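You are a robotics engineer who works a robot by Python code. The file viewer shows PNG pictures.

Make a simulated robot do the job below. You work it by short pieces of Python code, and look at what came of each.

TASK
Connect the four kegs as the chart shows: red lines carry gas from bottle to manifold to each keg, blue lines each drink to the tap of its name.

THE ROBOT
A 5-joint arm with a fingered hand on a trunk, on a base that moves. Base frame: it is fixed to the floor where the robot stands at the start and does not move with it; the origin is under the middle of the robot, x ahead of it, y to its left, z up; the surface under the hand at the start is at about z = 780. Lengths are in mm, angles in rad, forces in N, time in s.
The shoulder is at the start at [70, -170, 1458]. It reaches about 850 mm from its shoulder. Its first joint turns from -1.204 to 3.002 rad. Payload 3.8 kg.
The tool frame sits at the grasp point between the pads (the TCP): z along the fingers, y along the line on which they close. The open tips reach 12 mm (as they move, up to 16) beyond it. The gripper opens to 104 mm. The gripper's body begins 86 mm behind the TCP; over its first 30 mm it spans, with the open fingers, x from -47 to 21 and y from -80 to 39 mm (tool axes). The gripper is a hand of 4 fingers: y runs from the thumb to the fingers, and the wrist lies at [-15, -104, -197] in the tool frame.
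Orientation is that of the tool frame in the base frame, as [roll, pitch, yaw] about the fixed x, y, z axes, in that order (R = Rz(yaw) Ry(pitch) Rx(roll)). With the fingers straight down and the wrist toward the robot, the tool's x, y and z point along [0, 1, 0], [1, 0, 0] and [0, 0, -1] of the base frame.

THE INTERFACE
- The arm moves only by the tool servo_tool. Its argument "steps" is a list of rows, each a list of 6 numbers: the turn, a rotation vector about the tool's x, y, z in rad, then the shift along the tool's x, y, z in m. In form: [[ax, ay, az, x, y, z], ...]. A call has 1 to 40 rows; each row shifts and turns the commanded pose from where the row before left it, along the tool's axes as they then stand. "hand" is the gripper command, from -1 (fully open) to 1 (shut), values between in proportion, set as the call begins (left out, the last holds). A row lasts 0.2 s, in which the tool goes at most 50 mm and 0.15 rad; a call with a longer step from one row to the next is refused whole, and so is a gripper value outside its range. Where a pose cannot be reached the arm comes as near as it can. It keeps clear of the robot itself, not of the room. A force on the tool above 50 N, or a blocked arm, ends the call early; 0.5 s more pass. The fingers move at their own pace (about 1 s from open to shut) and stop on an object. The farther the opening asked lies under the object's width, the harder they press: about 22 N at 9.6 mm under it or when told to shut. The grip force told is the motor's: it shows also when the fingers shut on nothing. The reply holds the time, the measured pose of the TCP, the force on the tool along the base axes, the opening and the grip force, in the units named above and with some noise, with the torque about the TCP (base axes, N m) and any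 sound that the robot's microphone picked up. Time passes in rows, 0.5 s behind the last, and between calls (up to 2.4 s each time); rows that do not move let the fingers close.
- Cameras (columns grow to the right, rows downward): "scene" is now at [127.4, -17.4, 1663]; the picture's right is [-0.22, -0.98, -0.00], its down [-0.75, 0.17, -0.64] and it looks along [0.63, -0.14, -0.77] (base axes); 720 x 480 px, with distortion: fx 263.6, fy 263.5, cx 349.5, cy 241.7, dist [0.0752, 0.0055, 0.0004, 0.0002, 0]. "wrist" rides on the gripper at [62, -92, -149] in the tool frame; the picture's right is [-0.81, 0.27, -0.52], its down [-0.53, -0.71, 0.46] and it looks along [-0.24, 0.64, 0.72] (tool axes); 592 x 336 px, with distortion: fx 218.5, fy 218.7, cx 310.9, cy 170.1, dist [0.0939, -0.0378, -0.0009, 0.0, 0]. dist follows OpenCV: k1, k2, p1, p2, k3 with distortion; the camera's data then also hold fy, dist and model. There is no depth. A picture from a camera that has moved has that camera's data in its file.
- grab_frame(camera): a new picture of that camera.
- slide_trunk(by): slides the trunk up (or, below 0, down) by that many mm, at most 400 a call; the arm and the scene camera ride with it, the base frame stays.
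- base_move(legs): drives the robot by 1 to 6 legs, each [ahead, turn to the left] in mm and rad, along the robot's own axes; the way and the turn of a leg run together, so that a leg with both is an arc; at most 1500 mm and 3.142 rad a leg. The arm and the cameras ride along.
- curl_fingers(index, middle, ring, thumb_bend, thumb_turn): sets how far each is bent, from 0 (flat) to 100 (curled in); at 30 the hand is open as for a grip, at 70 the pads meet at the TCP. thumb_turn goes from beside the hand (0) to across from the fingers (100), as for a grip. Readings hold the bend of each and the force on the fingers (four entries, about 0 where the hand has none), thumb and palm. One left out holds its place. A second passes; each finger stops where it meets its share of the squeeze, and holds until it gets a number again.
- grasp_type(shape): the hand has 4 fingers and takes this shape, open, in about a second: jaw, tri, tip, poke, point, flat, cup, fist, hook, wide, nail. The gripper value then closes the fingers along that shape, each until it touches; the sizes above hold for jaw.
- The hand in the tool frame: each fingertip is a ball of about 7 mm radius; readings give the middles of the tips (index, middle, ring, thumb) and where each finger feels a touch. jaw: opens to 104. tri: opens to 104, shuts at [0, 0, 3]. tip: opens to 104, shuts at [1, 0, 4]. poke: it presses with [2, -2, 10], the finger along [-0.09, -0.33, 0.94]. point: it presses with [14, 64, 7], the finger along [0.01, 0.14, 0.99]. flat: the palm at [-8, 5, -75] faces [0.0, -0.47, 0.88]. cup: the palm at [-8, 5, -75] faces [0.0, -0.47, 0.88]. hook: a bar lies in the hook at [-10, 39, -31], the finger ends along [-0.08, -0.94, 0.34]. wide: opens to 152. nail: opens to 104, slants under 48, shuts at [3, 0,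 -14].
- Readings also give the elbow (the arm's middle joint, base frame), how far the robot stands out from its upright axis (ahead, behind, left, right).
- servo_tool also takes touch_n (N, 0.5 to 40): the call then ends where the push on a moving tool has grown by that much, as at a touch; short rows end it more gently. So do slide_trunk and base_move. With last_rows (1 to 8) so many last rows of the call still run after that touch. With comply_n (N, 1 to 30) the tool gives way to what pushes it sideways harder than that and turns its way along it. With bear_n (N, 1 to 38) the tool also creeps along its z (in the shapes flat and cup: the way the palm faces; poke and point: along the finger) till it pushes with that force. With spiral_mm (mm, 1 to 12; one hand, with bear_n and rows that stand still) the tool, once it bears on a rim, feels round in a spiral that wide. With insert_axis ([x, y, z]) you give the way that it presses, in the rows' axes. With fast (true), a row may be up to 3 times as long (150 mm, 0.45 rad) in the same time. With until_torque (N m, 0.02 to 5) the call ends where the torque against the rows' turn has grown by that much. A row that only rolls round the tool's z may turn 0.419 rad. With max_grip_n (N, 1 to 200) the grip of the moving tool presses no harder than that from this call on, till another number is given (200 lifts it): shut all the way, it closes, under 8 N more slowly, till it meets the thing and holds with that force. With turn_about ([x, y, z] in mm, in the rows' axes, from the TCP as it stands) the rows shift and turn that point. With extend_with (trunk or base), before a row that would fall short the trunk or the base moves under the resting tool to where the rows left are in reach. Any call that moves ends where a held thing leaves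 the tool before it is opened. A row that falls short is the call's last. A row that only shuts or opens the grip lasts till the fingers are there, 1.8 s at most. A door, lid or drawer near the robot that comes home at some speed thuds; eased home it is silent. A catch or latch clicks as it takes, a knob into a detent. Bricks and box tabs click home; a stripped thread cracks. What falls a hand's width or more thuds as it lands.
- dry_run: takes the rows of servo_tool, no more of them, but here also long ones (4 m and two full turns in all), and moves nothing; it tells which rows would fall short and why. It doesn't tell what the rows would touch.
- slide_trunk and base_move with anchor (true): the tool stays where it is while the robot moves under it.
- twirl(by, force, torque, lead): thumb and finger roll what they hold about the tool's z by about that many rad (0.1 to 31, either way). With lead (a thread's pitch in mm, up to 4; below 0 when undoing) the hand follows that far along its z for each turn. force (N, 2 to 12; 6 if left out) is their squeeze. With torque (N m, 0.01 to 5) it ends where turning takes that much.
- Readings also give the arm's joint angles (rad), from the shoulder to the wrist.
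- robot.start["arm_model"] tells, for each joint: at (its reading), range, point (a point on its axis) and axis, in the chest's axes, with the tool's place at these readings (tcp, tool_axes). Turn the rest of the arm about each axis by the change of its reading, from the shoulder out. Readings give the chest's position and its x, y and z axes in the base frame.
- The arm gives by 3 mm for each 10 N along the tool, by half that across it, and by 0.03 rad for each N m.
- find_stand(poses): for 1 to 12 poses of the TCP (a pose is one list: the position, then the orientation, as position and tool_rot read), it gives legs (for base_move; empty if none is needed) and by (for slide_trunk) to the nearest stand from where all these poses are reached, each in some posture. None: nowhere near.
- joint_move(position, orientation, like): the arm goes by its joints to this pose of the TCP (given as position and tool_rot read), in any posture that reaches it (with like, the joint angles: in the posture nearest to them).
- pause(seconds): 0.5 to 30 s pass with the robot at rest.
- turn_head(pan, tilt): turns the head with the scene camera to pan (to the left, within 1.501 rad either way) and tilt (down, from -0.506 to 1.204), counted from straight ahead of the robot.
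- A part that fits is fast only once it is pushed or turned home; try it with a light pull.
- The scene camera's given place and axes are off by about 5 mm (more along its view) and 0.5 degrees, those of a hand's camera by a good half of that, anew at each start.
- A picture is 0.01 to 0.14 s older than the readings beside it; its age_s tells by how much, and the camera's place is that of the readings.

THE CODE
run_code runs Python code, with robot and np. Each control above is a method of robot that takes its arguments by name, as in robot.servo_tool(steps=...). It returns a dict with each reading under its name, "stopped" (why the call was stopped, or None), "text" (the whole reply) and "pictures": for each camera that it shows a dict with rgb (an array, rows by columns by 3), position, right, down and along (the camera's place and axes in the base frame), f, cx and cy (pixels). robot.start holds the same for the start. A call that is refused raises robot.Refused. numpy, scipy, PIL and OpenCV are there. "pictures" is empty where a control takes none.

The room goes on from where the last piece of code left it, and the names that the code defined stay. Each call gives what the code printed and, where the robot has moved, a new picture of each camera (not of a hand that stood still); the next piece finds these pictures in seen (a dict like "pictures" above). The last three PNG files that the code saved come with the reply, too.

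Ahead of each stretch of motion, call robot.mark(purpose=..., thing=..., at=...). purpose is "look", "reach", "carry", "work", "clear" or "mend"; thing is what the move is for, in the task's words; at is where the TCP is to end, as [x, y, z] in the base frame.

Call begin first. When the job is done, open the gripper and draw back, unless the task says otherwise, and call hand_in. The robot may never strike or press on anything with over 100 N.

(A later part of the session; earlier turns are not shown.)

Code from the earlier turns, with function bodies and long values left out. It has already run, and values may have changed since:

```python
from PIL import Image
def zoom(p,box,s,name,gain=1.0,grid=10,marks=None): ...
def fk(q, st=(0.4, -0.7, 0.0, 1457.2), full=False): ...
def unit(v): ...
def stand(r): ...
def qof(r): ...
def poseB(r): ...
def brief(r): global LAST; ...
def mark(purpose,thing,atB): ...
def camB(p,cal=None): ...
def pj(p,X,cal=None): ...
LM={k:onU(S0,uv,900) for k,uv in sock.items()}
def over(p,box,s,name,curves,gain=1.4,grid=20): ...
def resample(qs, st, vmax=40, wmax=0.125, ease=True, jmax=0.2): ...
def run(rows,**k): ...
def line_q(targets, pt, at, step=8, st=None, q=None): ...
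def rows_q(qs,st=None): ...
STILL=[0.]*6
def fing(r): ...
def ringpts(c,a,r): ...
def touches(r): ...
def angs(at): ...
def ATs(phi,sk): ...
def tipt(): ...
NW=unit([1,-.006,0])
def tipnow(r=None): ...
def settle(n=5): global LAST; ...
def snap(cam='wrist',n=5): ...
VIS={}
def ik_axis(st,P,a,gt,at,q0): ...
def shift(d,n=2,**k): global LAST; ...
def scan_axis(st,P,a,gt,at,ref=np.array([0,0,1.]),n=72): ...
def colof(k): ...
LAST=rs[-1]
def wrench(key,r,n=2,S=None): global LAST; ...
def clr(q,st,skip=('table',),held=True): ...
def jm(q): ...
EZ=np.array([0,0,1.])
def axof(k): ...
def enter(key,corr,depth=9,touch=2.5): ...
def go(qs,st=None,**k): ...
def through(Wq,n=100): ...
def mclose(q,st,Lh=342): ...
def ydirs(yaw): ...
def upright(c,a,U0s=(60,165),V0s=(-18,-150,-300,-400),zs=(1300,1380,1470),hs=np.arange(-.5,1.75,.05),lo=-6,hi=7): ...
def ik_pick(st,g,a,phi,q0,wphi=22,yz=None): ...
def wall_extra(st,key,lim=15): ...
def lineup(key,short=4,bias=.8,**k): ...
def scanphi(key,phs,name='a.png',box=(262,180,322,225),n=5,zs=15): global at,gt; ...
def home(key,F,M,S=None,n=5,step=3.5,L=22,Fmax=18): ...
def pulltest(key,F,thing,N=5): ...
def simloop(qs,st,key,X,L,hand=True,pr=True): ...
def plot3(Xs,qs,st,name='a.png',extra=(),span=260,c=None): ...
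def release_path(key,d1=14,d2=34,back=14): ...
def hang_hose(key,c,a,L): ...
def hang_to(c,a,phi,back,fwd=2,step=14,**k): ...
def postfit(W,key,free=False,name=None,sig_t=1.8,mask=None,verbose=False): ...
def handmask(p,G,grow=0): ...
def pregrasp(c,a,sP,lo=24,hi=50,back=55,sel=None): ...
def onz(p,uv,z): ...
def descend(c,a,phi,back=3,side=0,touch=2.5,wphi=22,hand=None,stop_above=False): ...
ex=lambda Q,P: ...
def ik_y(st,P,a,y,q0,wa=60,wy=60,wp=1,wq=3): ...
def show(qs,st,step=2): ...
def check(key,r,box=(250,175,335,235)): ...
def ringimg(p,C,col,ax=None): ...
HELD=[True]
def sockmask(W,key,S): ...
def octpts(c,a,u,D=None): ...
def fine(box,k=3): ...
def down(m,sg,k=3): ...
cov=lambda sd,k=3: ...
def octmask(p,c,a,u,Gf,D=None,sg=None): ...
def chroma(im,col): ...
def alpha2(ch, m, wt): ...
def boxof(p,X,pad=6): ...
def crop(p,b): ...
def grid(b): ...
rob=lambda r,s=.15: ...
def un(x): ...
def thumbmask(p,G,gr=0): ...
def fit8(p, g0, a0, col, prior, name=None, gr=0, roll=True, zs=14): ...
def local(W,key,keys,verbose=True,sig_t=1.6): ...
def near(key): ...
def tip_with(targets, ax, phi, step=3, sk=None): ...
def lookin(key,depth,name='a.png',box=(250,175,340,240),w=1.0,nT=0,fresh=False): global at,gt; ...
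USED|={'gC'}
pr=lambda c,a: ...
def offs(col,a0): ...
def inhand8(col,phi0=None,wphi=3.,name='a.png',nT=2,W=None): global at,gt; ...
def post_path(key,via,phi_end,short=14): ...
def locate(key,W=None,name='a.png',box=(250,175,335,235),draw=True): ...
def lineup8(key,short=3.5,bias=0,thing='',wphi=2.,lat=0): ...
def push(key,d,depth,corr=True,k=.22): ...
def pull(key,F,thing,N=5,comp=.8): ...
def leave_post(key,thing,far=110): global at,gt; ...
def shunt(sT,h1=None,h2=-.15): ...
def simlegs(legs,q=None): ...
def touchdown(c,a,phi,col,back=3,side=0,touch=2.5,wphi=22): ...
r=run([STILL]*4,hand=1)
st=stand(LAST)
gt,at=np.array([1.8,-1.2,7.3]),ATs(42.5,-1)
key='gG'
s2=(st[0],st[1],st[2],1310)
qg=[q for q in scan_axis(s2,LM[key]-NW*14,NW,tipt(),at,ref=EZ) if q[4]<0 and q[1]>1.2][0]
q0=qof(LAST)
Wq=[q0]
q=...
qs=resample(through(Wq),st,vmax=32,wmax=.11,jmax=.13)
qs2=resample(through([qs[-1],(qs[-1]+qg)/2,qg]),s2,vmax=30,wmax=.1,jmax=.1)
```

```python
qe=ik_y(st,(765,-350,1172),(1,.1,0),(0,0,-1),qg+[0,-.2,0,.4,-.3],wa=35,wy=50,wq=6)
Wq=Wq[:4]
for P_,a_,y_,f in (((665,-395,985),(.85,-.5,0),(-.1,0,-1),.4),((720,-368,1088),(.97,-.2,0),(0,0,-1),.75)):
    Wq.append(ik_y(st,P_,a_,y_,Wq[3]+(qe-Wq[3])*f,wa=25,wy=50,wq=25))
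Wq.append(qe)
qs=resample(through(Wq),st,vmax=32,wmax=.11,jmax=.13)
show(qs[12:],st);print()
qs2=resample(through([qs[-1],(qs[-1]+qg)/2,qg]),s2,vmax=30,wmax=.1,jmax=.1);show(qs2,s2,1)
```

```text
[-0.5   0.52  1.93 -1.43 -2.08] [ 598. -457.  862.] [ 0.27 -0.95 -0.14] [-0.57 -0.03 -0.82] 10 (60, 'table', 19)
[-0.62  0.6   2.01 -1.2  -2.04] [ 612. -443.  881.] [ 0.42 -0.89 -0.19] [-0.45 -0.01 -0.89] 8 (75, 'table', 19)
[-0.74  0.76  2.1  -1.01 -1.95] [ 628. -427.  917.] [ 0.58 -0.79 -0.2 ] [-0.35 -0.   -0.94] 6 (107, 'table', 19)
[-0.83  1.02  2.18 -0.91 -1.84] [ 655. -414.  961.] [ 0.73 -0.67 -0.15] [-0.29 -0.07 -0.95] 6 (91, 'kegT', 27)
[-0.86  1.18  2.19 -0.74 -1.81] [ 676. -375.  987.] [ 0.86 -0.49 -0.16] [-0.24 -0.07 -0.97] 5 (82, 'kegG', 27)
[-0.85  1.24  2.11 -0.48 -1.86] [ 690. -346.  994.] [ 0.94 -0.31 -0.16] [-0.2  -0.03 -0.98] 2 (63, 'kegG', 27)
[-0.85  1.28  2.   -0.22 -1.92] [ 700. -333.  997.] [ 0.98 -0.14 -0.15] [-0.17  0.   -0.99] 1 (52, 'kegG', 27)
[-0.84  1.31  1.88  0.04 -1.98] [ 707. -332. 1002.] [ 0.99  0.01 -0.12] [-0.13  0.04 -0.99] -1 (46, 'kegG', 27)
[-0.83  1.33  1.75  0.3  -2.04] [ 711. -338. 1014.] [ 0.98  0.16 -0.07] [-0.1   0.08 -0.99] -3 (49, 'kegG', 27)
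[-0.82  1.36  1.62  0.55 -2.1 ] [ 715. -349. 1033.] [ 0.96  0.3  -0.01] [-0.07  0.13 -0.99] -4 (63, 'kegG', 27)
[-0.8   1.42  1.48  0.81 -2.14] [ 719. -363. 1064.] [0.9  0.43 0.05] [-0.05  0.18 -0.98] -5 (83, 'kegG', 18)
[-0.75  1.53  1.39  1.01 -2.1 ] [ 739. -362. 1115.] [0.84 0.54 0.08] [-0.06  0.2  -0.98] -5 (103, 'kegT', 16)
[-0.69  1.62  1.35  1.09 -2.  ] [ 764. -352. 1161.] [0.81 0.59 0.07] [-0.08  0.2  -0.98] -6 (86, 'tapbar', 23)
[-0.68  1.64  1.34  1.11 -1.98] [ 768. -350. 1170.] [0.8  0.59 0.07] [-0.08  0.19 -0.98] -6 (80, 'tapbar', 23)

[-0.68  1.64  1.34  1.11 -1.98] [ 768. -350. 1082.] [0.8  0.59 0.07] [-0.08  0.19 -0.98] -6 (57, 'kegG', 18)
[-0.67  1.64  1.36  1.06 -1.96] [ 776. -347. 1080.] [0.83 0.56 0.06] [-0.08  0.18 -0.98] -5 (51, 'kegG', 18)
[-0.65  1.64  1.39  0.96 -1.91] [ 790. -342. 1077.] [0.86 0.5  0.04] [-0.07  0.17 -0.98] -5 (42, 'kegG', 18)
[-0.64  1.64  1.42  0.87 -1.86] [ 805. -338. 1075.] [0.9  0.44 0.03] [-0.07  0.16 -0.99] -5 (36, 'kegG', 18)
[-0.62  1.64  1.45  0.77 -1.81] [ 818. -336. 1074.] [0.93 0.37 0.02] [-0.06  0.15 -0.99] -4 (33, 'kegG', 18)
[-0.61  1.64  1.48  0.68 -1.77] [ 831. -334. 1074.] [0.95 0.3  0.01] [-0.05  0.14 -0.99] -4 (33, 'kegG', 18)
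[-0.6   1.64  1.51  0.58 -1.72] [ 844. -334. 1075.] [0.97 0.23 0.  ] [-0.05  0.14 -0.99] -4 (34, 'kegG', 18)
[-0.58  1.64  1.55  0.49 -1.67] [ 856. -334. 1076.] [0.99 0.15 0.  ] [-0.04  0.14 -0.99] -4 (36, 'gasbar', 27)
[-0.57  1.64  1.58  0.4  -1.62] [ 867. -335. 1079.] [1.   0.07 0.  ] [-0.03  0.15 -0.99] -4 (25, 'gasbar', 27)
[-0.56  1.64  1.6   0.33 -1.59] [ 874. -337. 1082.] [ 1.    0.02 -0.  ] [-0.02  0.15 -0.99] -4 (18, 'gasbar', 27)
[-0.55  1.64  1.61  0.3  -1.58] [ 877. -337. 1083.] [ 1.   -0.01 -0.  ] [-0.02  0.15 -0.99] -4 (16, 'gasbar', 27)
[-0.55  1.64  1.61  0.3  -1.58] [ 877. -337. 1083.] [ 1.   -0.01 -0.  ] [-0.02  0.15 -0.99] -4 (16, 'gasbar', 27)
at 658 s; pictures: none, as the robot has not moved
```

```python
q=q0;Wq=[q0]
for P_,a_,y_ in (((582,-480,815),(0,-1,-.03),(-.97,0,-.22)),((590,-465,850),(.2,-1,-.1),(-.7,0,-.7)),((622,-432,905),(.5,-.85,-.1),(-.3,0,-.95)),((675,-400,990),(.85,-.5,0),(0,0,-1)),((730,-372,1090),(.97,-.2,0),(0,0,-1)),((775,-355,1175),(1,0,0),(0,0,-1))):
    q=ik_y(st,P_,a_,y_,q,wa=35,wy=50);Wq.append(q)
qs=resample(through(Wq),st,vmax=32,wmax=.11,jmax=.13);show(qs[-5:],st)
W2=[qs[-1]]
for f in (.35,.7):
    p0=np.array([775,-355,1087.]);p1=LM['gG']-NW*41;W2.append(ik_y(s2,p0+(p1-p0)*f**.8,(1,-.4*(1-f),0),(0,0,-1),qs[-1]+(qg-qs[-1])*f,wa=20,wy=40,wq=20))
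W2.append(qg);qs2=resample(through(W2),s2,vmax=24,wmax=.1,jmax=.12);show(qs2,s2,2)
mark('carry','red GINGER gas line plug to the GINGER gas outlet',fk(qg,s2)[0])
r=go(qs);fing(r)
if not r['stopped']:
    brief(robot.slide_trunk(by=1310-stand(LAST)[3]));inhand8('r',42,4)
```

```text
[-0.75  1.44  2.35 -1.11 -1.57] [ 732. -369. 1091.] [ 0.79 -0.61  0.04] [-0.08 -0.14 -0.99] 4 (110, 'kegG', 25)
[-0.66  1.55  2.37 -1.17 -1.48] [ 762. -356. 1145.] [ 0.77 -0.62  0.13] [ 0.04 -0.13 -0.99] 2 (135, 'kegG', 19)
[-0.62  1.59  2.38 -1.19 -1.45] [ 776. -351. 1173.] [ 0.76 -0.63  0.17] [ 0.09 -0.12 -0.99] 1 (127, 'tapbar', 27)
[-0.62  1.59  2.38 -1.19 -1.45] [ 776. -351. 1173.] [ 0.76 -0.63  0.17] [ 0.09 -0.12 -0.99] 1 (127, 'tapbar', 27)
[-0.62  1.59  2.38 -1.19 -1.45] [ 776. -351. 1085.] [ 0.76 -0.63  0.17] [ 0.09 -0.12 -0.99] 1 (73, 'kegG', 19)
[-0.58  1.59  2.26 -1.01 -1.43] [ 807. -348. 1085.] [ 0.79 -0.61  0.13] [ 0.11 -0.04 -0.99] -1 (56, 'kegG', 18)
[-0.55  1.59  2.13 -0.77 -1.45] [ 840. -343. 1084.] [ 0.84 -0.53  0.11] [ 0.11  0.01 -0.99] -2 (44, 'kegG', 19)
[-0.54  1.59  2.   -0.53 -1.5 ] [ 861. -339. 1079.] [ 0.9  -0.42  0.1 ] [ 0.1   0.03 -0.99] -2 (38, 'gasbar', 27)
[-0.54  1.6   1.88 -0.29 -1.53] [ 874. -337. 1075.] [ 0.95 -0.31  0.07] [ 0.08  0.06 -0.99] -2 (23, 'gasbar', 27)
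[-0.55  1.61  1.77 -0.06 -1.56] [ 880. -336. 1075.] [ 0.98 -0.19  0.05] [ 0.05  0.1  -0.99] -3 (15, 'gasbar', 27)
[-0.55  1.63  1.66  0.18 -1.57] [ 880. -337. 1079.] [ 1.   -0.07  0.02] [ 0.01  0.13 -0.99] -4 (13, 'gasbar', 27)
[-0.55  1.64  1.61  0.3  -1.58] [ 877. -337. 1083.] [ 1.   -0.01 -0.  ] [-0.02  0.15 -0.99] -4 (16, 'gasbar', 27)
[-0.55  1.64  1.61  0.3  -1.58] [ 877. -337. 1083.] [ 1.   -0.01 -0.  ] [-0.02  0.15 -0.99] -4 (16, 'gasbar', 27)
t=664.2 stop=None P=[ 769.9 -349.2 1170.6] F=[-0.2  0.9  0.2] T=[-0.02 -0.   -0.02] w=9.2 gf=10.2 q=[-0.607  1.567  2.375 -1.187 -1.475] st=[ 166.172 -197.645    0.504 1398.1  ]
    ['touch: [[0.3, 5.2, 3.8], -, -, [2.4, -9.6, 3.0]]', "joints allow a turn about the tool's z of: [0.0, 0.0]"]
   tips [[0.7, 10.1, 4.4], [-9.2, -3.0, -58.3], [-24.6, -3.9, -66.0], [0.9, -15.2, 3.4]] forces [9.4, 0.0, 0.1, 0.1, 9.3, 0.1] bend [66.0, 100.0, 100.0, 64.0, 100.0]
t=665.9 stop=None P=[ 768.9 -350.6 1083.5] F=[0.1 0.2 0.8] T=[ 0.   -0.03  0.  ] w=9.1 gf=10.2 q=[-0.616  1.587  2.379 -1.192 -1.447] st=[ 166.256 -196.727    0.504 1310.   ]
    ['touch: [[1.0, 5.8, 3.9], -, -, [2.3, -10.0, 2.7]]']
   in hand [ 2.  -2.1  9.5] phi 44.4 skew 0.6 offset 3.3 ym -2.1 cost 4.4 tip px [272.5 209.7] 9.4 [0.7, 10.1, 4.4] [0.9, -15.2, 3.4]
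at 667 s; pictures: scene, wrist, a.png
```

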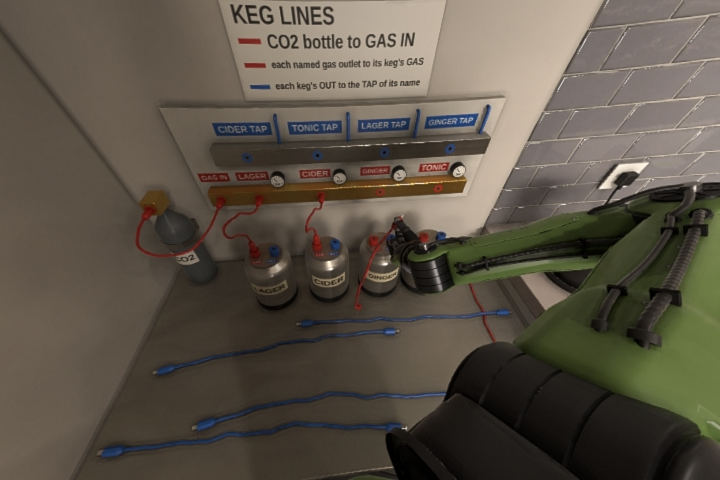

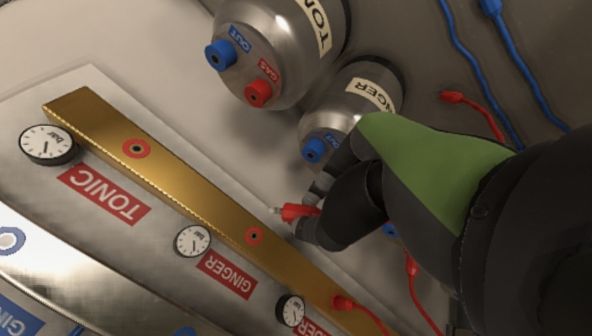

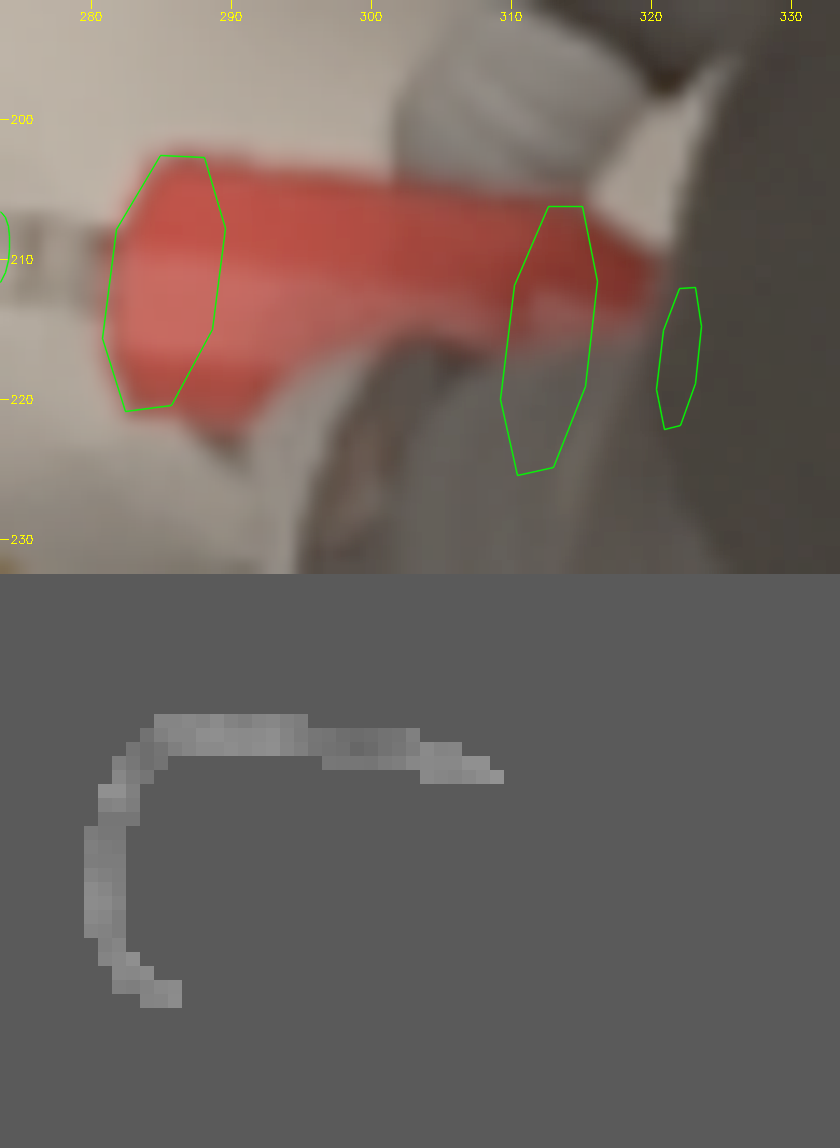

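```python
gt,at=np.array([2.,-2.1,9.]),ATs(43.3,0);st=stand(LAST)
qg=[q for q in scan_axis(st,LM[key]-NW*14,NW,tipt(),at,ref=EZ) if q[4]<0 and q[1]>1.2][0];q0=qof(LAST);W2=[q0]
for f in (.35,.7):
    p0=np.array([775,-355,1087.]);p1=LM['gG']-NW*45;W2.append(ik_y(st,p0+(p1-p0)*f**.9,(1,-.4*(1-f),0),(0,0,-1),q0+(qg-q0)*f,wa=20,wy=40,wq=20))
W2.append(qg);qs=resample(through(W2),st,vmax=24,wmax=.1,jmax=.12);print([clr(q,st)[0] for q in qs],max((fk(q,st)[0]+fk(q,st)[1]@tipt())[0] for q in qs))
r=go(qs);inhand8('r',43,2,name='b.png');locate('gG')
```

```text
Traceback (most recent call last):
  File "code299", line 2, in <module>
    qg=[q for q in scan_axis(st,LM[key]-NW*14,NW,tipt(),at,ref=EZ) if q[4]<0 and q[1]>1.2][0];q0=qof(LAST);W2=[q0]
       ~~~~~~~~~~~~~~~~~~~~~~~~~~~~~~~~~~~~~~~~~~~~~~~~~~~~~~~~~~~~~~~~~~~~~~~~~~~~~~~~~~~^^^
IndexError: list index out of range
at 667 s; pictures: none, as the robot has not moved
```

```python
for z in (1290,1310,1330):
  s2=(st[0],st[1],st[2],z)
  for short in (14,8,4,0,-13):
    o=[q for q in scan_axis(s2,LM[key]-NW*short,NW,tipt(),at,ref=EZ,n=144) if q[4]<0]
    print(z,short,[(q.round(2),fk(q,s2)[1][:,1].round(2)) for q in o])
```

```text
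1290 14 [(array([-0.42,  1.46,  1.57,  0.42, -1.57]), array([ 0.  ,  0.39, -0.92])), (array([-0.07,  0.92,  1.3 ,  0.84, -1.48]), array([ 0.01,  0.9 , -0.43]))]
1290 8 [(array([-0.01,  0.86,  1.24,  0.89, -1.45]), array([ 0.01,  0.94, -0.35]))]
1290 4 [(array([ 0.02,  0.84,  1.2 ,  0.92, -1.44]), array([ 0.01,  0.95, -0.3 ]))]
1290 0 [(array([-0.52,  1.66,  1.59,  0.31, -1.54]), array([ 0.  ,  0.17, -0.99])), (array([ 0.05,  0.81,  1.17,  0.95, -1.42]), array([ 0.01,  0.96, -0.26]))]
1290 -13 [(array([-0.59,  1.79,  1.58,  0.25, -1.51]), array([ 0.  ,  0.02, -1.  ])), (array([ 0.15,  0.74,  1.06,  1.02, -1.39]), array([ 0.01,  0.99, -0.15]))]
1310 14 [(array([ 0.01,  0.8 ,  1.17,  0.97, -1.47]), array([ 0.01,  0.96, -0.29]))]
1310 8 [(array([-0.57,  1.66,  1.62,  0.25, -1.58]), array([ 0.  ,  0.11, -0.99])), (array([ 0.06,  0.76,  1.12,  1.  , -1.44]), array([ 0.01,  0.97, -0.23]))]
1310 4 [(array([-0.59,  1.71,  1.62,  0.23, -1.57]), array([ 0.  ,  0.06, -1.  ])), (array([ 0.09,  0.74,  1.08,  1.03, -1.43]), array([ 0.01,  0.98, -0.2 ]))]
1310 0 [(array([-0.61,  1.75,  1.62,  0.21, -1.56]), array([ 0.  ,  0.02, -1.  ])), (array([ 0.11,  0.73,  1.05,  1.05, -1.42]), array([ 0.01,  0.99, -0.17]))]
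1310 -13 [(array([-0.67,  1.86,  1.6 ,  0.17, -1.52]), array([-0.  , -0.09, -1.  ])), (array([ 0.2 ,  0.67,  0.93,  1.12, -1.38]), array([ 0.01,  1.  , -0.07]))]
1330 14 [(array([-0.63,  1.7 ,  1.65,  0.17, -1.61]), array([ 0.  ,  0.01, -1.  ])), (array([ 0.08,  0.71,  1.03,  1.09, -1.45]), array([ 0.01,  0.98, -0.18]))]
1330 8 [(array([-0.66,  1.76,  1.65,  0.14, -1.59]), array([-0.  , -0.05, -1.  ])), (array([ 0.12,  0.68,  0.98,  1.12, -1.44]), array([ 0.01,  0.99, -0.13]))]
1330 4 [(array([-0.67,  1.8 ,  1.64,  0.13, -1.58]), array([-0.  , -0.08, -1.  ])), (array([ 0.15,  0.67,  0.95,  1.14, -1.42]), array([ 0.01,  0.99, -0.1 ]))]
1330 0 [(array([-0.69,  1.84,  1.64,  0.12, -1.57]), array([-0.  , -0.12, -0.99])), (array([ 0.18,  0.65,  0.91,  1.17, -1.41]), array([ 0.01,  1.  , -0.07]))]
1330 -13 [(array([-0.75,  1.94,  1.61,  0.09, -1.52]), array([-0.  , -0.2 , -0.98])), (array([ 0.27,  0.61,  0.78,  1.25, -1.38]), array([0.01, 1.  , 0.01]))]
at 667 s; pictures: none, as the robot has not moved
```

```python
qg,e=ik_axis(st,LM[key]-NW*13,NW,tipt(),at,[-.55,1.64,1.61,.3,-1.58]);print(qg,e);q0=qof(LAST);W2=[q0]
for f in (.35,.7):
    p0=np.array([775,-355,1087.]);p1=LM['gG']-NW*45;W2.append(ik_y(st,p0+(p1-p0)*f**.9,(1,-.4*(1-f),0),(0,0,-1),q0+(qg-q0)*f,wa=20,wy=40,wq=20))
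W2.append(qg);qs=resample(through(W2),st,vmax=24,wmax=.1,jmax=.12);um=max((fk(q,st)[0]+fk(q,st)[1]@tipt())[0] for q in qs);print([clr(q,st)[0] for q in qs],um)
assert e<.5 and um<909
r=go(qs);inhand8('r',43,2,name='b.png');locate('gG')
```

```text
[-0.535  1.6    1.614  0.287 -1.595] 2.988996366954329e-13
[72, 68, 55, 46, 42, 39, 36, 34, 34, 34, 35, 37, 40, 42, 43] 908.2146203381659
t=670.3 stop=None P=[ 869.9 -342.2 1079.2] F=[ 0.6 -0.5 -0.4] T=[-0.01  0.03  0.  ] w=9.0 gf=9.8 q=[-0.538  1.6    1.616  0.288 -1.595] st=[ 166.691 -196.973    0.504 1310.2  ]
    ['touch: [[1.7, 5.4, 4.3], -, -, [1.7, -10.3, 2.7]]', "joints allow a turn about the tool's z of: [0.0, 0.0]"]
   in hand [ 3.1 -2.4  9.5] phi 42.2 skew -2.3 offset 2.7 ym -2.4 cost 5.7 tip px [270.4 210. ] 9.4 [2.1, 9.6, 5.1] [2.4, -15.7, 2.6]
   local [ 1.2 -0.2  1.6] {'gG': ([-1.8, 1.4], np.float64(0.92))}
   tip-sock [-11.1  -2.3  -0.3] along -2.1 across -1.1 axis [ 0.999 -0.032  0.035] ray [ 0.51  0.81 -0.29] local [ 1.2 -0.2  1.6]
at 671 s; pictures: scene, wrist, b.png, a.png
```

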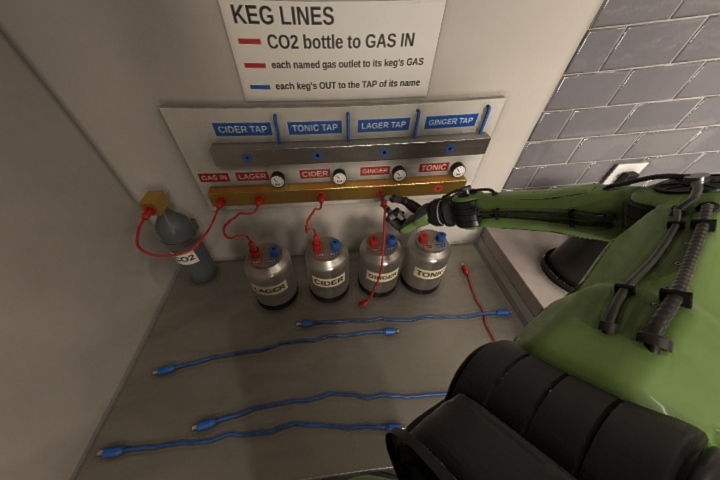

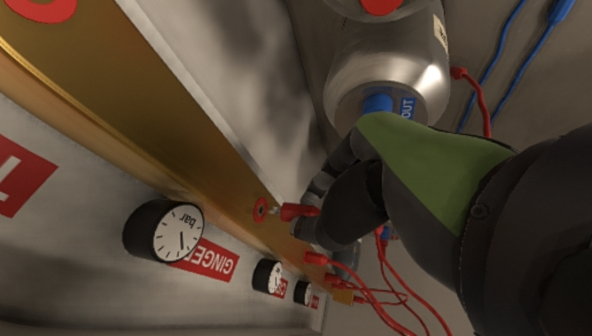

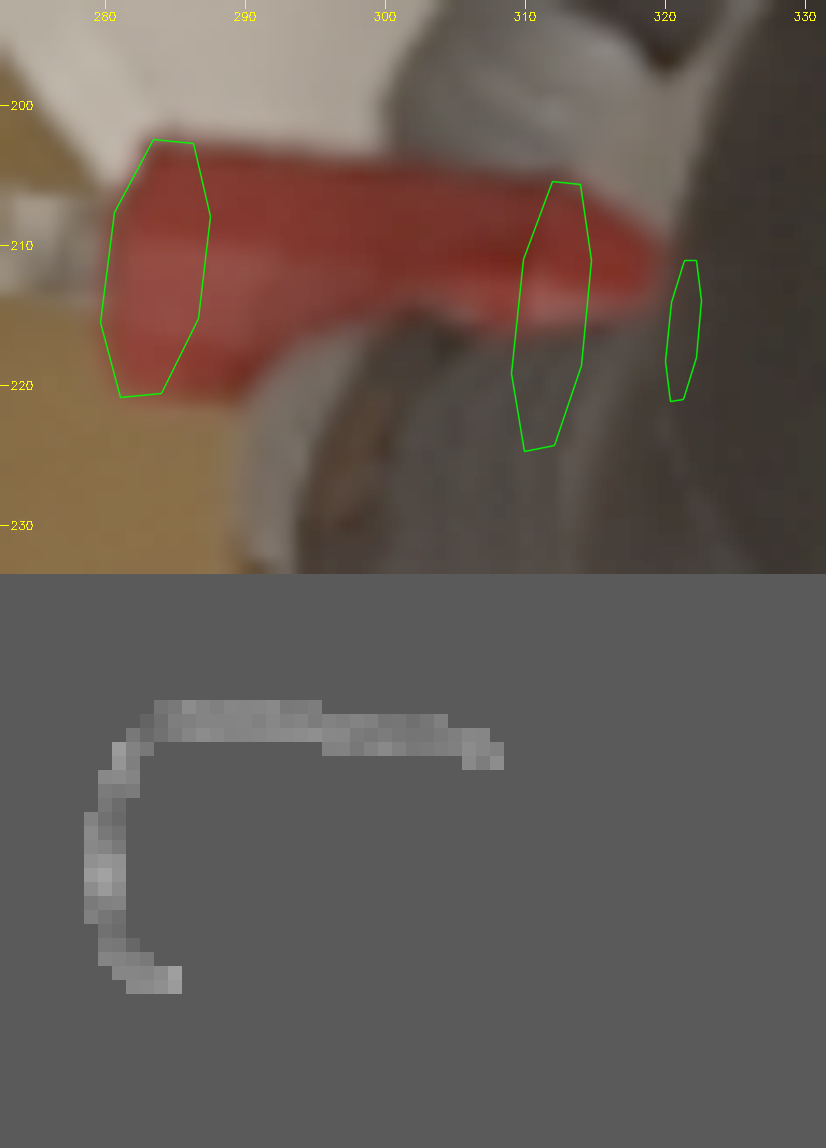

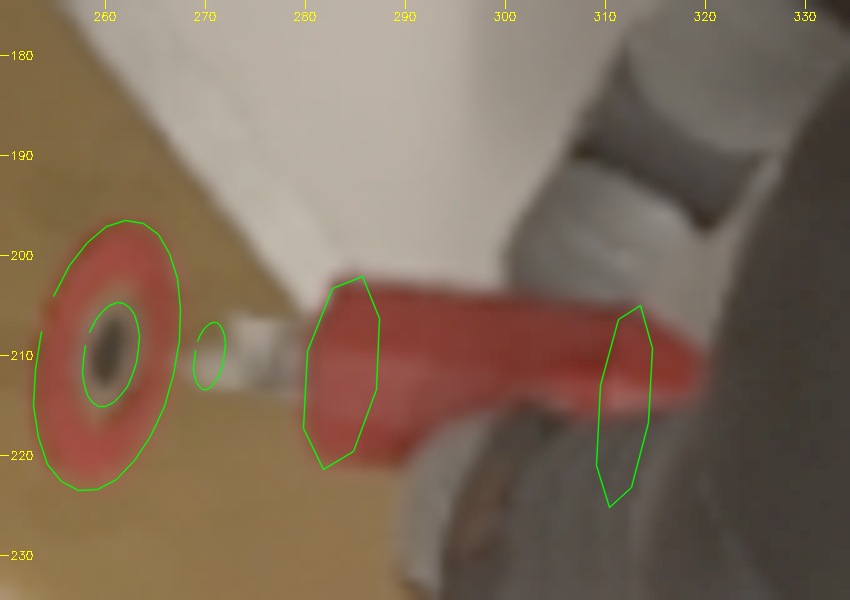

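```python
def scenecheck(key,name='c.png',n=12):
    S=snap('scene',n);P,R=VIS['W']['pose'];cc=P+R@gt+LM[key]-VIS['S'];HELD[0]=False
    ks=[k for k in LM if k[0] in 'gt' and len(k)==2 and k not in USED and k!=key];d=[]
    for k in ks:
        u,s=ringimg(S,LM[k],colof(k))
        if u is not None and s>.8: d.append(u-pj(S,LM[k]))
    HELD[0]=True;d=np.median(d,0) if d else np.zeros(2);print('   ring shift',d.round(2))
    uv=pj(S,cc);b=(int(uv[0])-15,int(uv[1])-18,int(uv[0])+15,int(uv[1])+14);X=octpts(cc,R@at,R[:,1]);VIS['Sc']=S
    im=over(S,b,22,None,[X[list(range(i,i+8))+[i]] for i in(0,8,16)]+[ringpts(LM[key],NW,12),ringpts(cc+R@at*27,R@at,3)],1.6,5)
    Image.fromarray(np.hstack([im,zoom(S,b,22,None,1.8,5)])).save(name)
lineup8('gG',thing='red GINGER gas line plug into the GINGER gas outlet');scenecheck('gG')
```

```text
t=672.2 stop=None P=[ 878.5 -340.5 1082.2] F=[-0.  -0.5  0. ] T=[-0.02 -0.02  0.  ] w=9.0 gf=9.6 q=[-0.595  1.726  1.597  0.291 -1.536] st=[ 166.604 -197.085    0.504 1310.2  ]
    ['touch: [[1.4, 6.4, 3.3], -, -, [3.2, -9.5, 3.1]]', "joints allow a turn about the tool's z of: [0.0, 0.0]"]
   in hand [ 3.1 -2.1  9.9] phi 40.9 skew -3.6 offset 3.2 ym -2.3 cost 8.5 tip px [269.9 210.2] 9.4 [2.1, 9.6, 5.1] [2.4, -15.7, 2.6]
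   local [-1.   1.6  2.1] {'gG': ([0.8, 3.0], np.float64(0.91))}
   tip-sock [-2.5 -0.2  1. ] along -0.6 across 0.8 axis [ 0.999 -0.03   0.023] ray [ 0.45  0.8  -0.4 ] local [-1.   1.6  2.1]
   ring shift [ 0.1  -0.04]
at 673 s; pictures: scene, wrist, b.png, a.png, c.png
```

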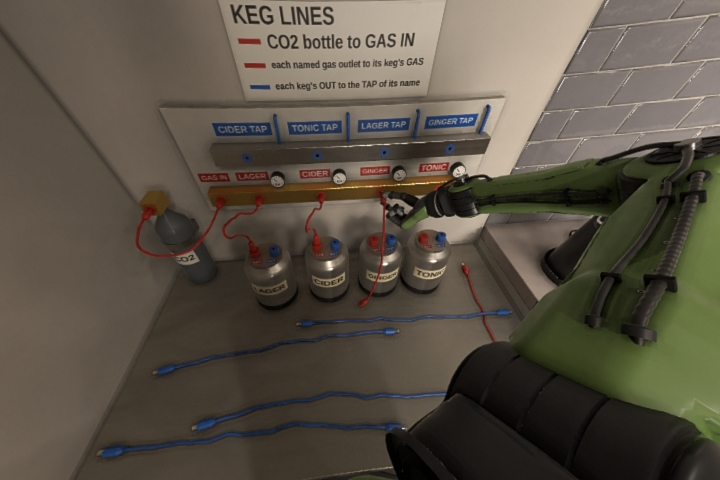

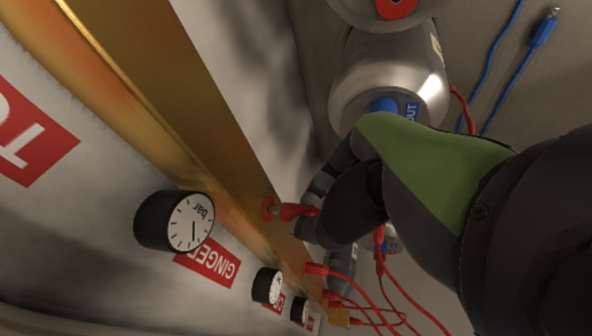

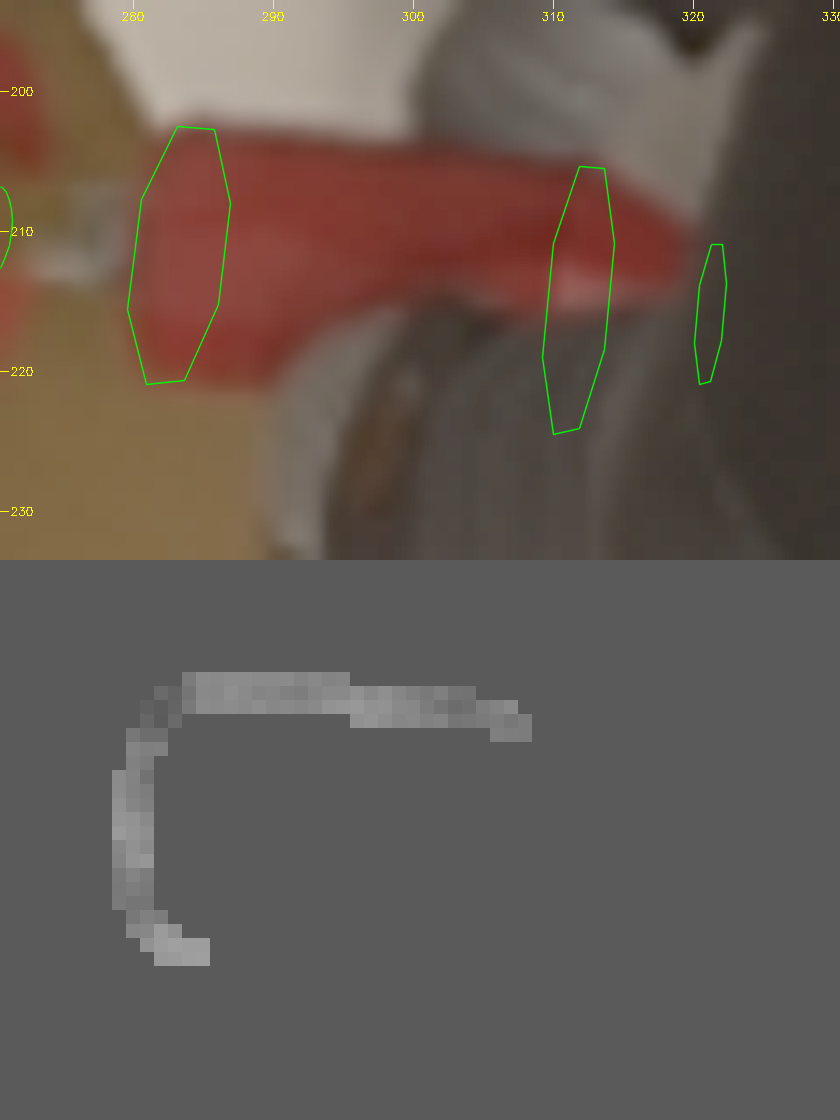

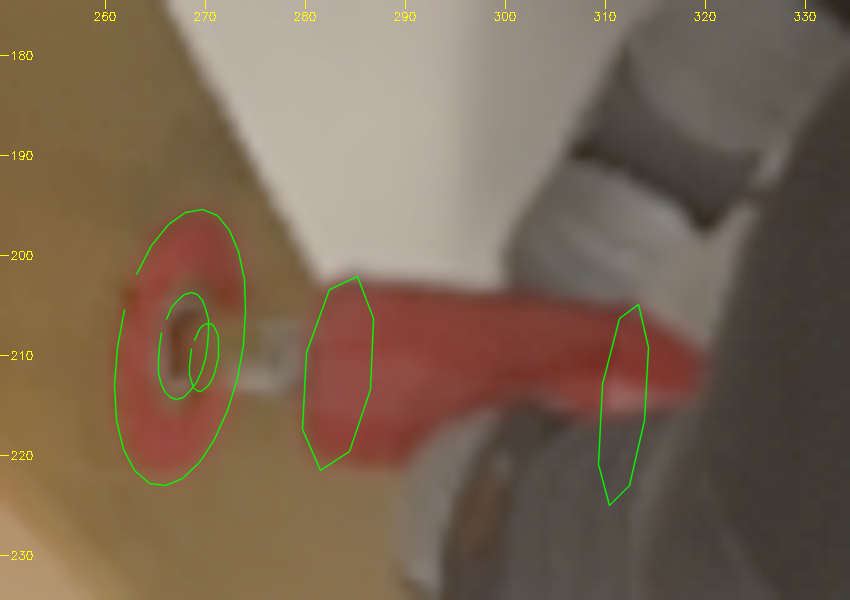

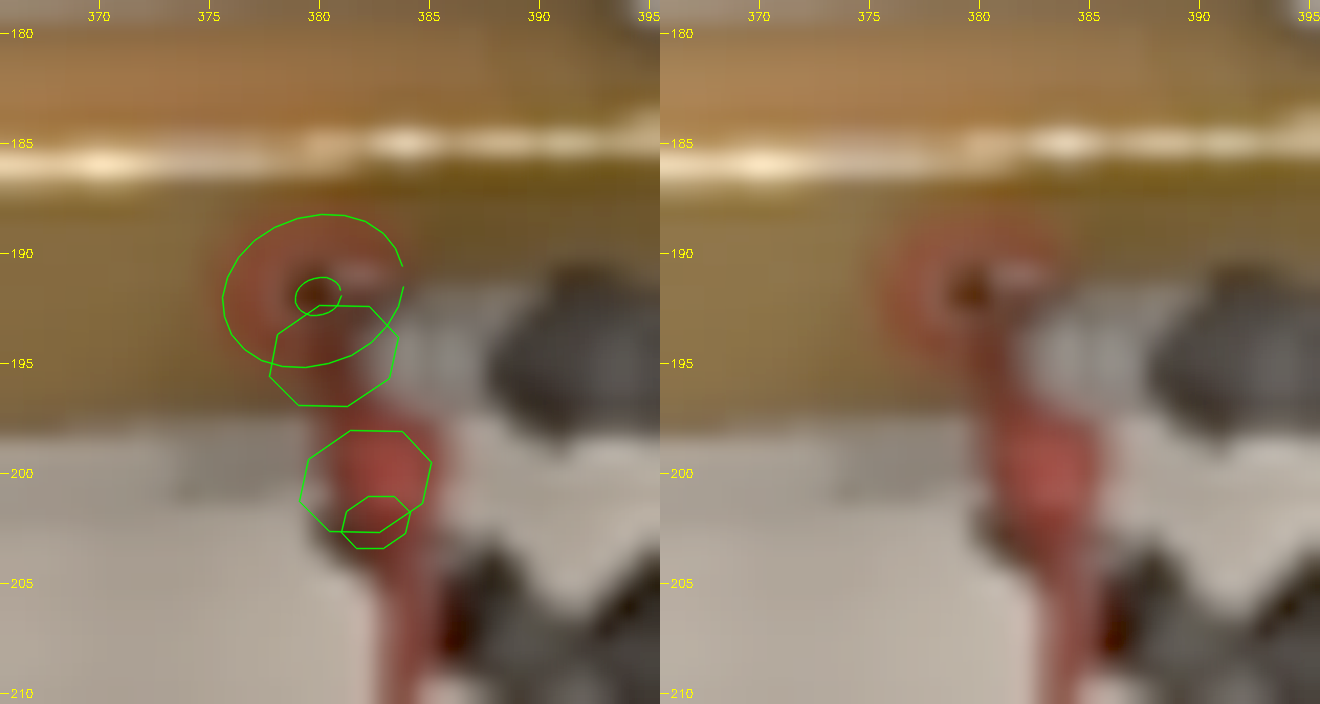

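```python
def scene_dx(key,rows=(-9,-14)):
    # sideways offset of the plug's rear half in the head picture, as a shift along the wrist camera's ray
    S=VIS['Sc'];P,R=VIS['W']['pose'];cc=P+R@gt+LM[key]-VIS['S'];a=R@at;col=colof(key)
    HELD[0]=False;d=[u-pj(S,LM[k]) for k in LM if k[0] in 'gt' and len(k)==2 and k not in USED and k!=key for u,s in [ringimg(S,LM[k],colof(k))] if u is not None and s>.8];HELD[0]=True
    d=np.median(d,0) if d else np.zeros(2)
    y0=int(np.ceil(pj(S,cc-a*5)[1]+d[1]));y1=int(np.floor(pj(S,cc-a*13)[1]+d[1]));x=int(pj(S,cc-a*9)[0]);b=(x-7,y0-3,x+9,y1+4);Gf=fine(b);out=[]
    m=octmask(S,cc,a,R[:,1],Gf,sg=.6);xs=np.arange(b[0],b[2])
    for y in range(y0,y1+1):
        g=S['rgb'][y,b[0]:b[2],1].astype(float);bg=np.linspace(g[:2].mean(),g[-2:].mean(),len(g));ch=chroma(S['rgb'][y:y+1,b[0]:b[2]],col)[0];w=np.clip(ch-np.linspace(ch[:2].mean(),ch[-2:].mean(),len(g)),0,None);w=np.where(w>w.max()*.25,w,0)
        al=np.clip((bg-g)/(bg-g).max()/.75,0,1);al=np.where(al>.15,al,0);mm=m[y-b[1]]
        print('   row',y,'luma',round((al*xs).sum()/al.sum(),2),'chroma',round((w*xs).sum()/w.sum(),2),'model',round((mm*xs).sum()/mm.sum()+d[0],2),g.astype(int).tolist())
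    print('   px per mm along rd',(pj(S,cc+VIS['rd'])-pj(S,cc)).round(3),'along ray',(pj(S,cc+VIS['ray'])-pj(S,cc)).round(3))
scene_dx('gG')
```

```text
row 199 luma 382.37 chroma 383.12 model 381.84 [86, 81, 81, 79, 78, 75, 46, 28, 29, 32, 32, 36, 73, 110, 118, 113]
   row 200 luma 382.26 chroma 383.18 model 381.97 [87, 82, 80, 78, 79, 76, 52, 25, 26, 31, 35, 36, 74, 106, 114, 116]
   px per mm along rd [-0.329  0.15 ] along ray [-0.323  0.039]
at 673 s; pictures: none, as the robot has not moved
```

```python
at=ATs(42.3,-2.7)
r=enter('gG',VIS['rd']*2.4-VIS['lat']*.8,depth=9,touch=2.5)
F,M=check('gG',r)
Image.fromarray(zoom(VIS['Wc'],(255,188,305,228),18,None,2.2,5)).save('b.png')
```

```text
t=674.5 stop=stopped in row 6: the force on the tool changed by as much as was asked; the commanded pose now lies on the row's line, as far along as the tool got P=[ 882.6 -339.4 1080. ] F=[-0.4  0.5 -0.1] T=[ 0.03 -0.03  0.03] w=9.4 gf=12.3 q=[-0.628  1.784  1.602  0.251 -1.529] st=[ 166.419 -197.21     0.504 1310.2  ]
    ['touch: [[0.5, 5.5, 4.7], -, -, [2.5, -10.1, 2.8]]', "joints allow a turn about the tool's z of: [0.0, 0.0]", "stopped in row 6: the force on the tool changed by as much as was asked; the commanded pose now lies on the row's line, as far along as the tool got"]
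   went [ 4.1  1.5 -2.2] depth 1.6
   F [-0.8  0.1 -0.1] M [ 10. -30.   4.] [] tip-sock [ 2.1  2.5 -2. ] 9.7
at 675 s; pictures: scene, wrist, a.png, b.png
```

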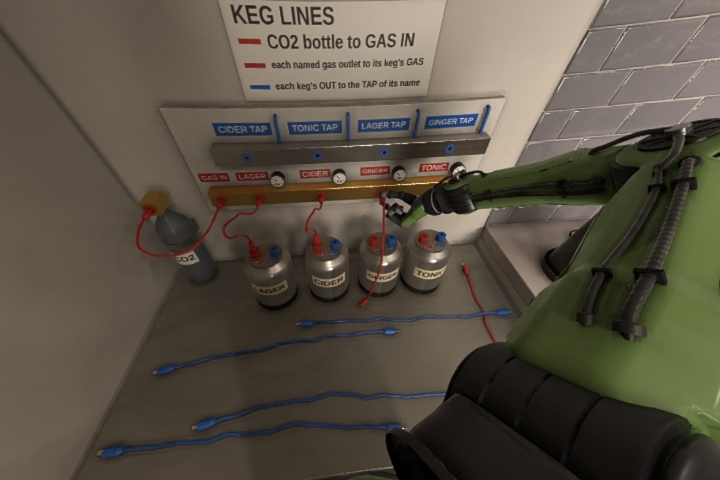

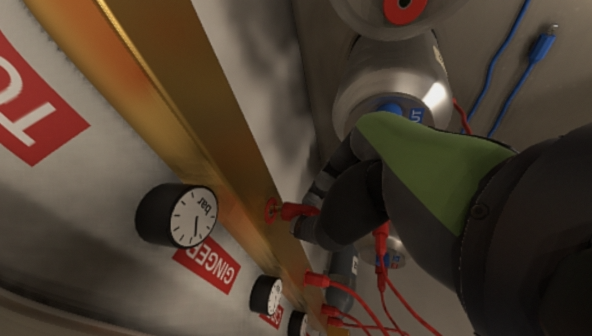

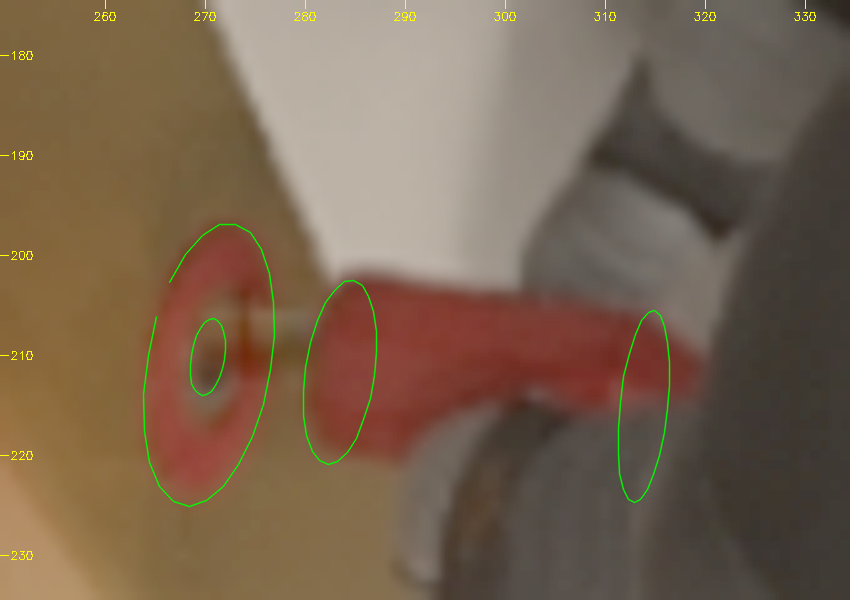

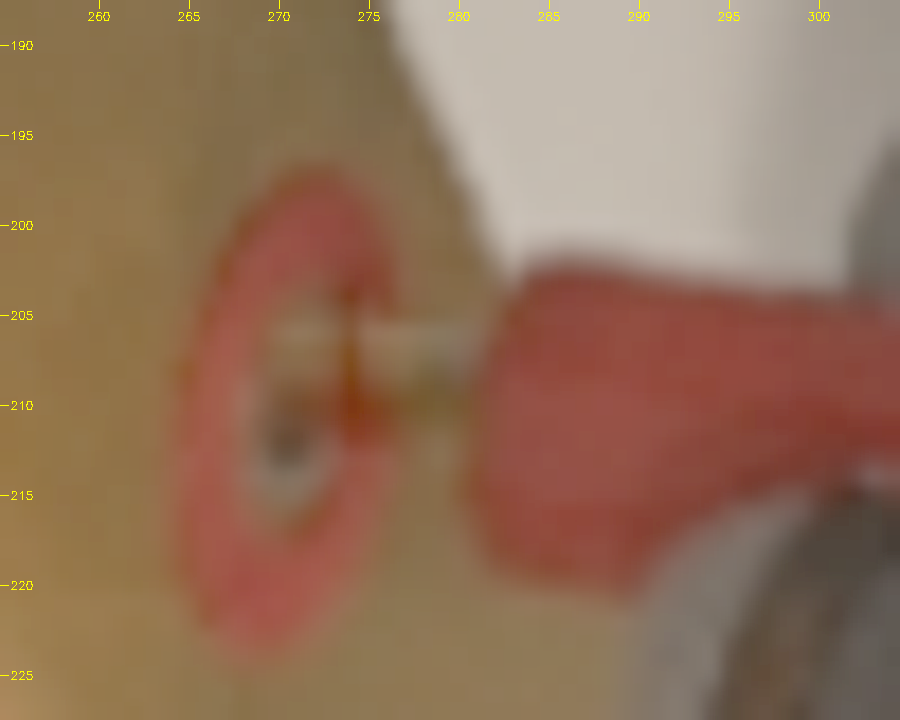

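```python
t=tipnow()[0];t,aa=tipnow();lat=VIS['lat'];print(lat)
qs=line_q([(t+lat*1.2-NW*.3,aa),(t+lat*2.0+NW*.3,aa),(t+lat*2.0+NW*3.5,aa)],tipt(),at,1.6)
r=run(rows_q(qs)+[STILL]*2)
F,M=check('gG',r)
Image.fromarray(zoom(VIS['Wc'],(255,188,305,228),18,None,2.2,5)).save('b.png')
```

```text
[0.003 0.446 0.895]
t=676.4 stop=None P=[ 884.8 -338.  1082.2] F=[-1.6 -0.1 -0.7] T=[ 0.02  0.01 -0.02] w=8.8 gf=10.2 q=[-0.642  1.815  1.6    0.241 -1.513] st=[ 166.406 -197.111    0.504 1310.2  ]
    ['mean force: [-1.71, 0.15, -0.39]', 'touch: [[1.0, 6.0, 4.0], -, -, [1.5, -9.9, 3.0]]', "joints allow a turn about the tool's z of: [0.0, 0.0]"]
   F [-1.1  0.1 -0.6] M [34. -6. -4.] [] tip-sock [ 4.3  3.4 -0.6] 10.2
at 677 s; pictures: scene, wrist, a.png, b.png
```

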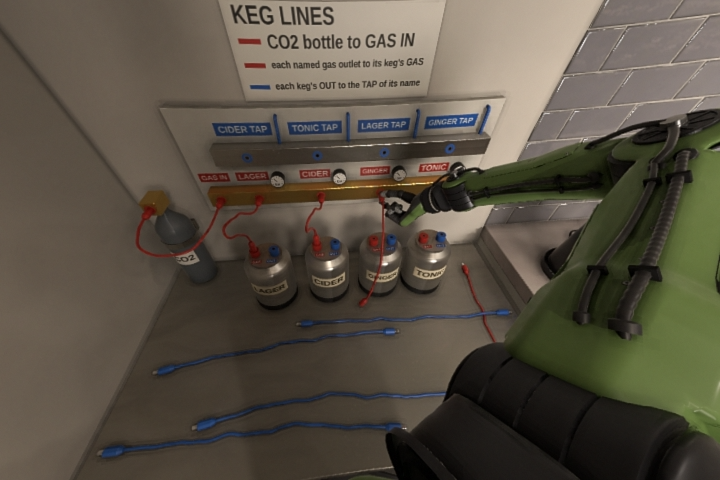

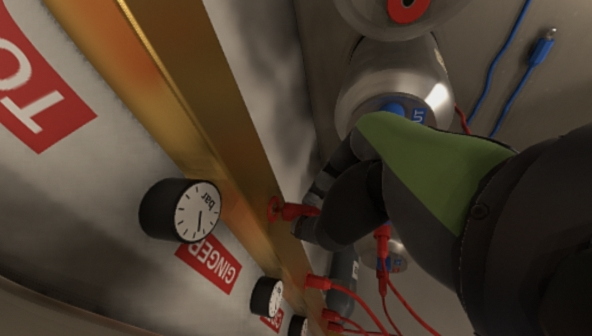

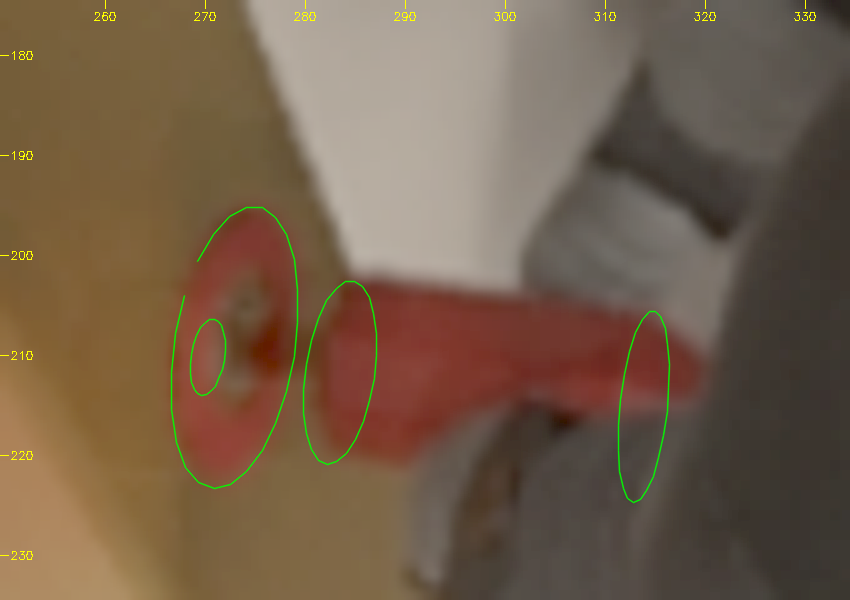

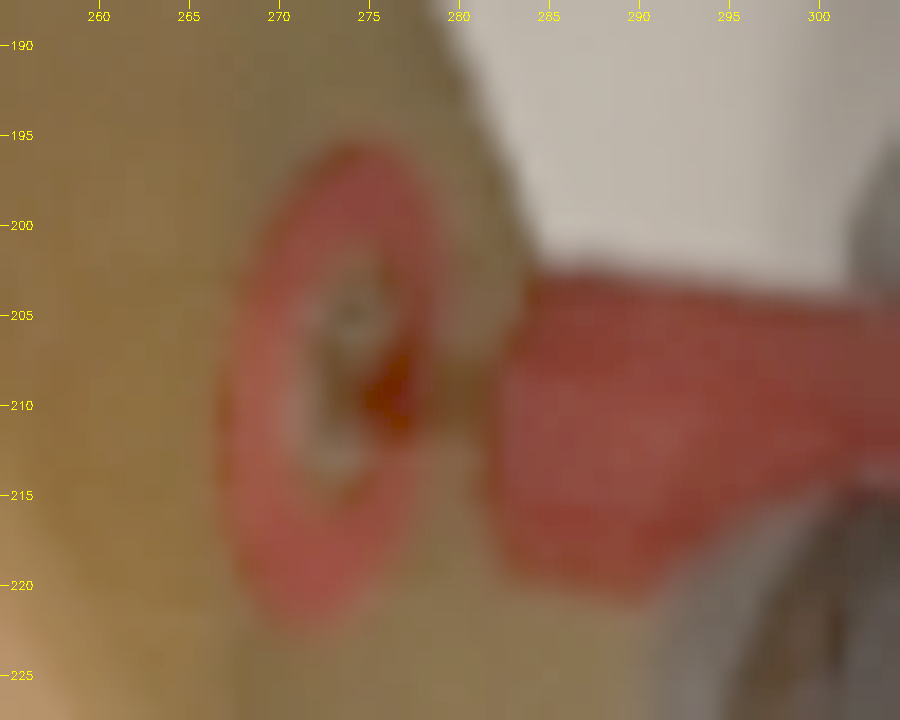

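```python
def lookin(key,depth,name='a.png',box=(250,175,340,240),nT=0,fresh=False,sray=2.5):
    global gt,at
    ax=axof(key);T=settle(nT)[0] if nT else touches(LAST);W=snap(n=4);P,R=W['pose'];S=local(W,key,near(key),verbose=False);sockmask(W,key,S)
    tp=np.array(LAST['fingertips']);ym=(tp[0][1]+tp[3][1])/2+.5
    if T and T[0] is not None and T[3] is not None: ym=(ym+(T[0][1]+T[3][1])/2)/2
    St,axt=R.T@(S-P),R.T@ax;ray=unit(S-camB(W)[0]);rd=unit(ray-ax*(ray@ax));rdt=R.T@rd;lt=np.cross(axt,rdt);sr=.8 if key[0]=='k' else sray
    def pr(g,a):
        d=g+a*((St-g)@axt/(a@axt))-St;return [(g[1]-ym)/.5,d@rdt/sr,d@lt/.6,(((g+a*27-St)@axt)-depth)*.3]
    g_,a_=fit8(W,St-axt*(27-depth),axt,colof(key),pr);c=P+R@g_;a=R@a_;tip=c+a*27
    if fresh: gt,at=g_,a_
    e=-(a-ax*(a@ax))*(27-depth)
    VIS.update(tip=tip,W=W,T=T,a=a,S=S,c=c,e=e,rd=rd,lat=np.cross(ax,rd))
    print('   in hand',g_.round(1),angs(a_),'tip-sock',(tip-S).round(1),'lean',e.round(1),'along',round(e@rd,1),'across',round(e@VIS['lat'],1),'cost',round(fit8.cost,1))
    X=octpts(c,a,R[:,1]);over(W,box,10,name,[X[list(range(i,i+8))+[i]] for i in(0,8)]+[ringpts(S,ax,12)],1.9,10)
def push(key,d,depth,k=.2,ka=.6,kc=1.2):
    ax=axof(key);yv=poseB(LAST)[1][:,1];yv=unit(yv-ax*(yv@ax));e=VIS['e'];e=VIS['rd']*(e@VIS['rd'])*ka+VIS['lat']*(e@VIS['lat'])*kc;e=e*min(1,4/max(np.linalg.norm(e),1e-6))
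    lat=-yv*k*d-e;r=shift(ax*d+lat,3);F,M,h=wrench(key,r,1,S=VIS['S']);print('  cmd',(ax*d+lat).round(1),'F',F.round(1),'M',M.round(),h,LAST['fingertips'][0],LAST['fingertips'][3],LAST['finger forces'][0],r['stopped'])
    if not h: lookin(key,depth)
    return F,M,bool(h)
lookin('gG',3)
F,M,sn=push('gG',6,6,k=.15)
```

```text
in hand [ 1.7 -1.6  9.2] phi 40.8 skew -2.1 tip-sock [ 2.8  3.1 -1.4] lean [0.  0.6 0. ] along 0.5 across 0.3 cost 12.9
  cmd [ 6.  -0.5  0.7] F [-1.6 -0.4  0. ] M [ 16. -12.   5.] [] [-0.2, 9.0, 4.3] [0.2, -14.7, 1.7] 9.5 None
   in hand [-0.2 -2.5  5.4] phi 40.8 skew 0.2 tip-sock [ 5.9  2.1 -1.6] lean [0.  0.6 0.9] along -0.1 across 1.1 cost 15.3
at 679 s; pictures: scene, wrist, a.png
```

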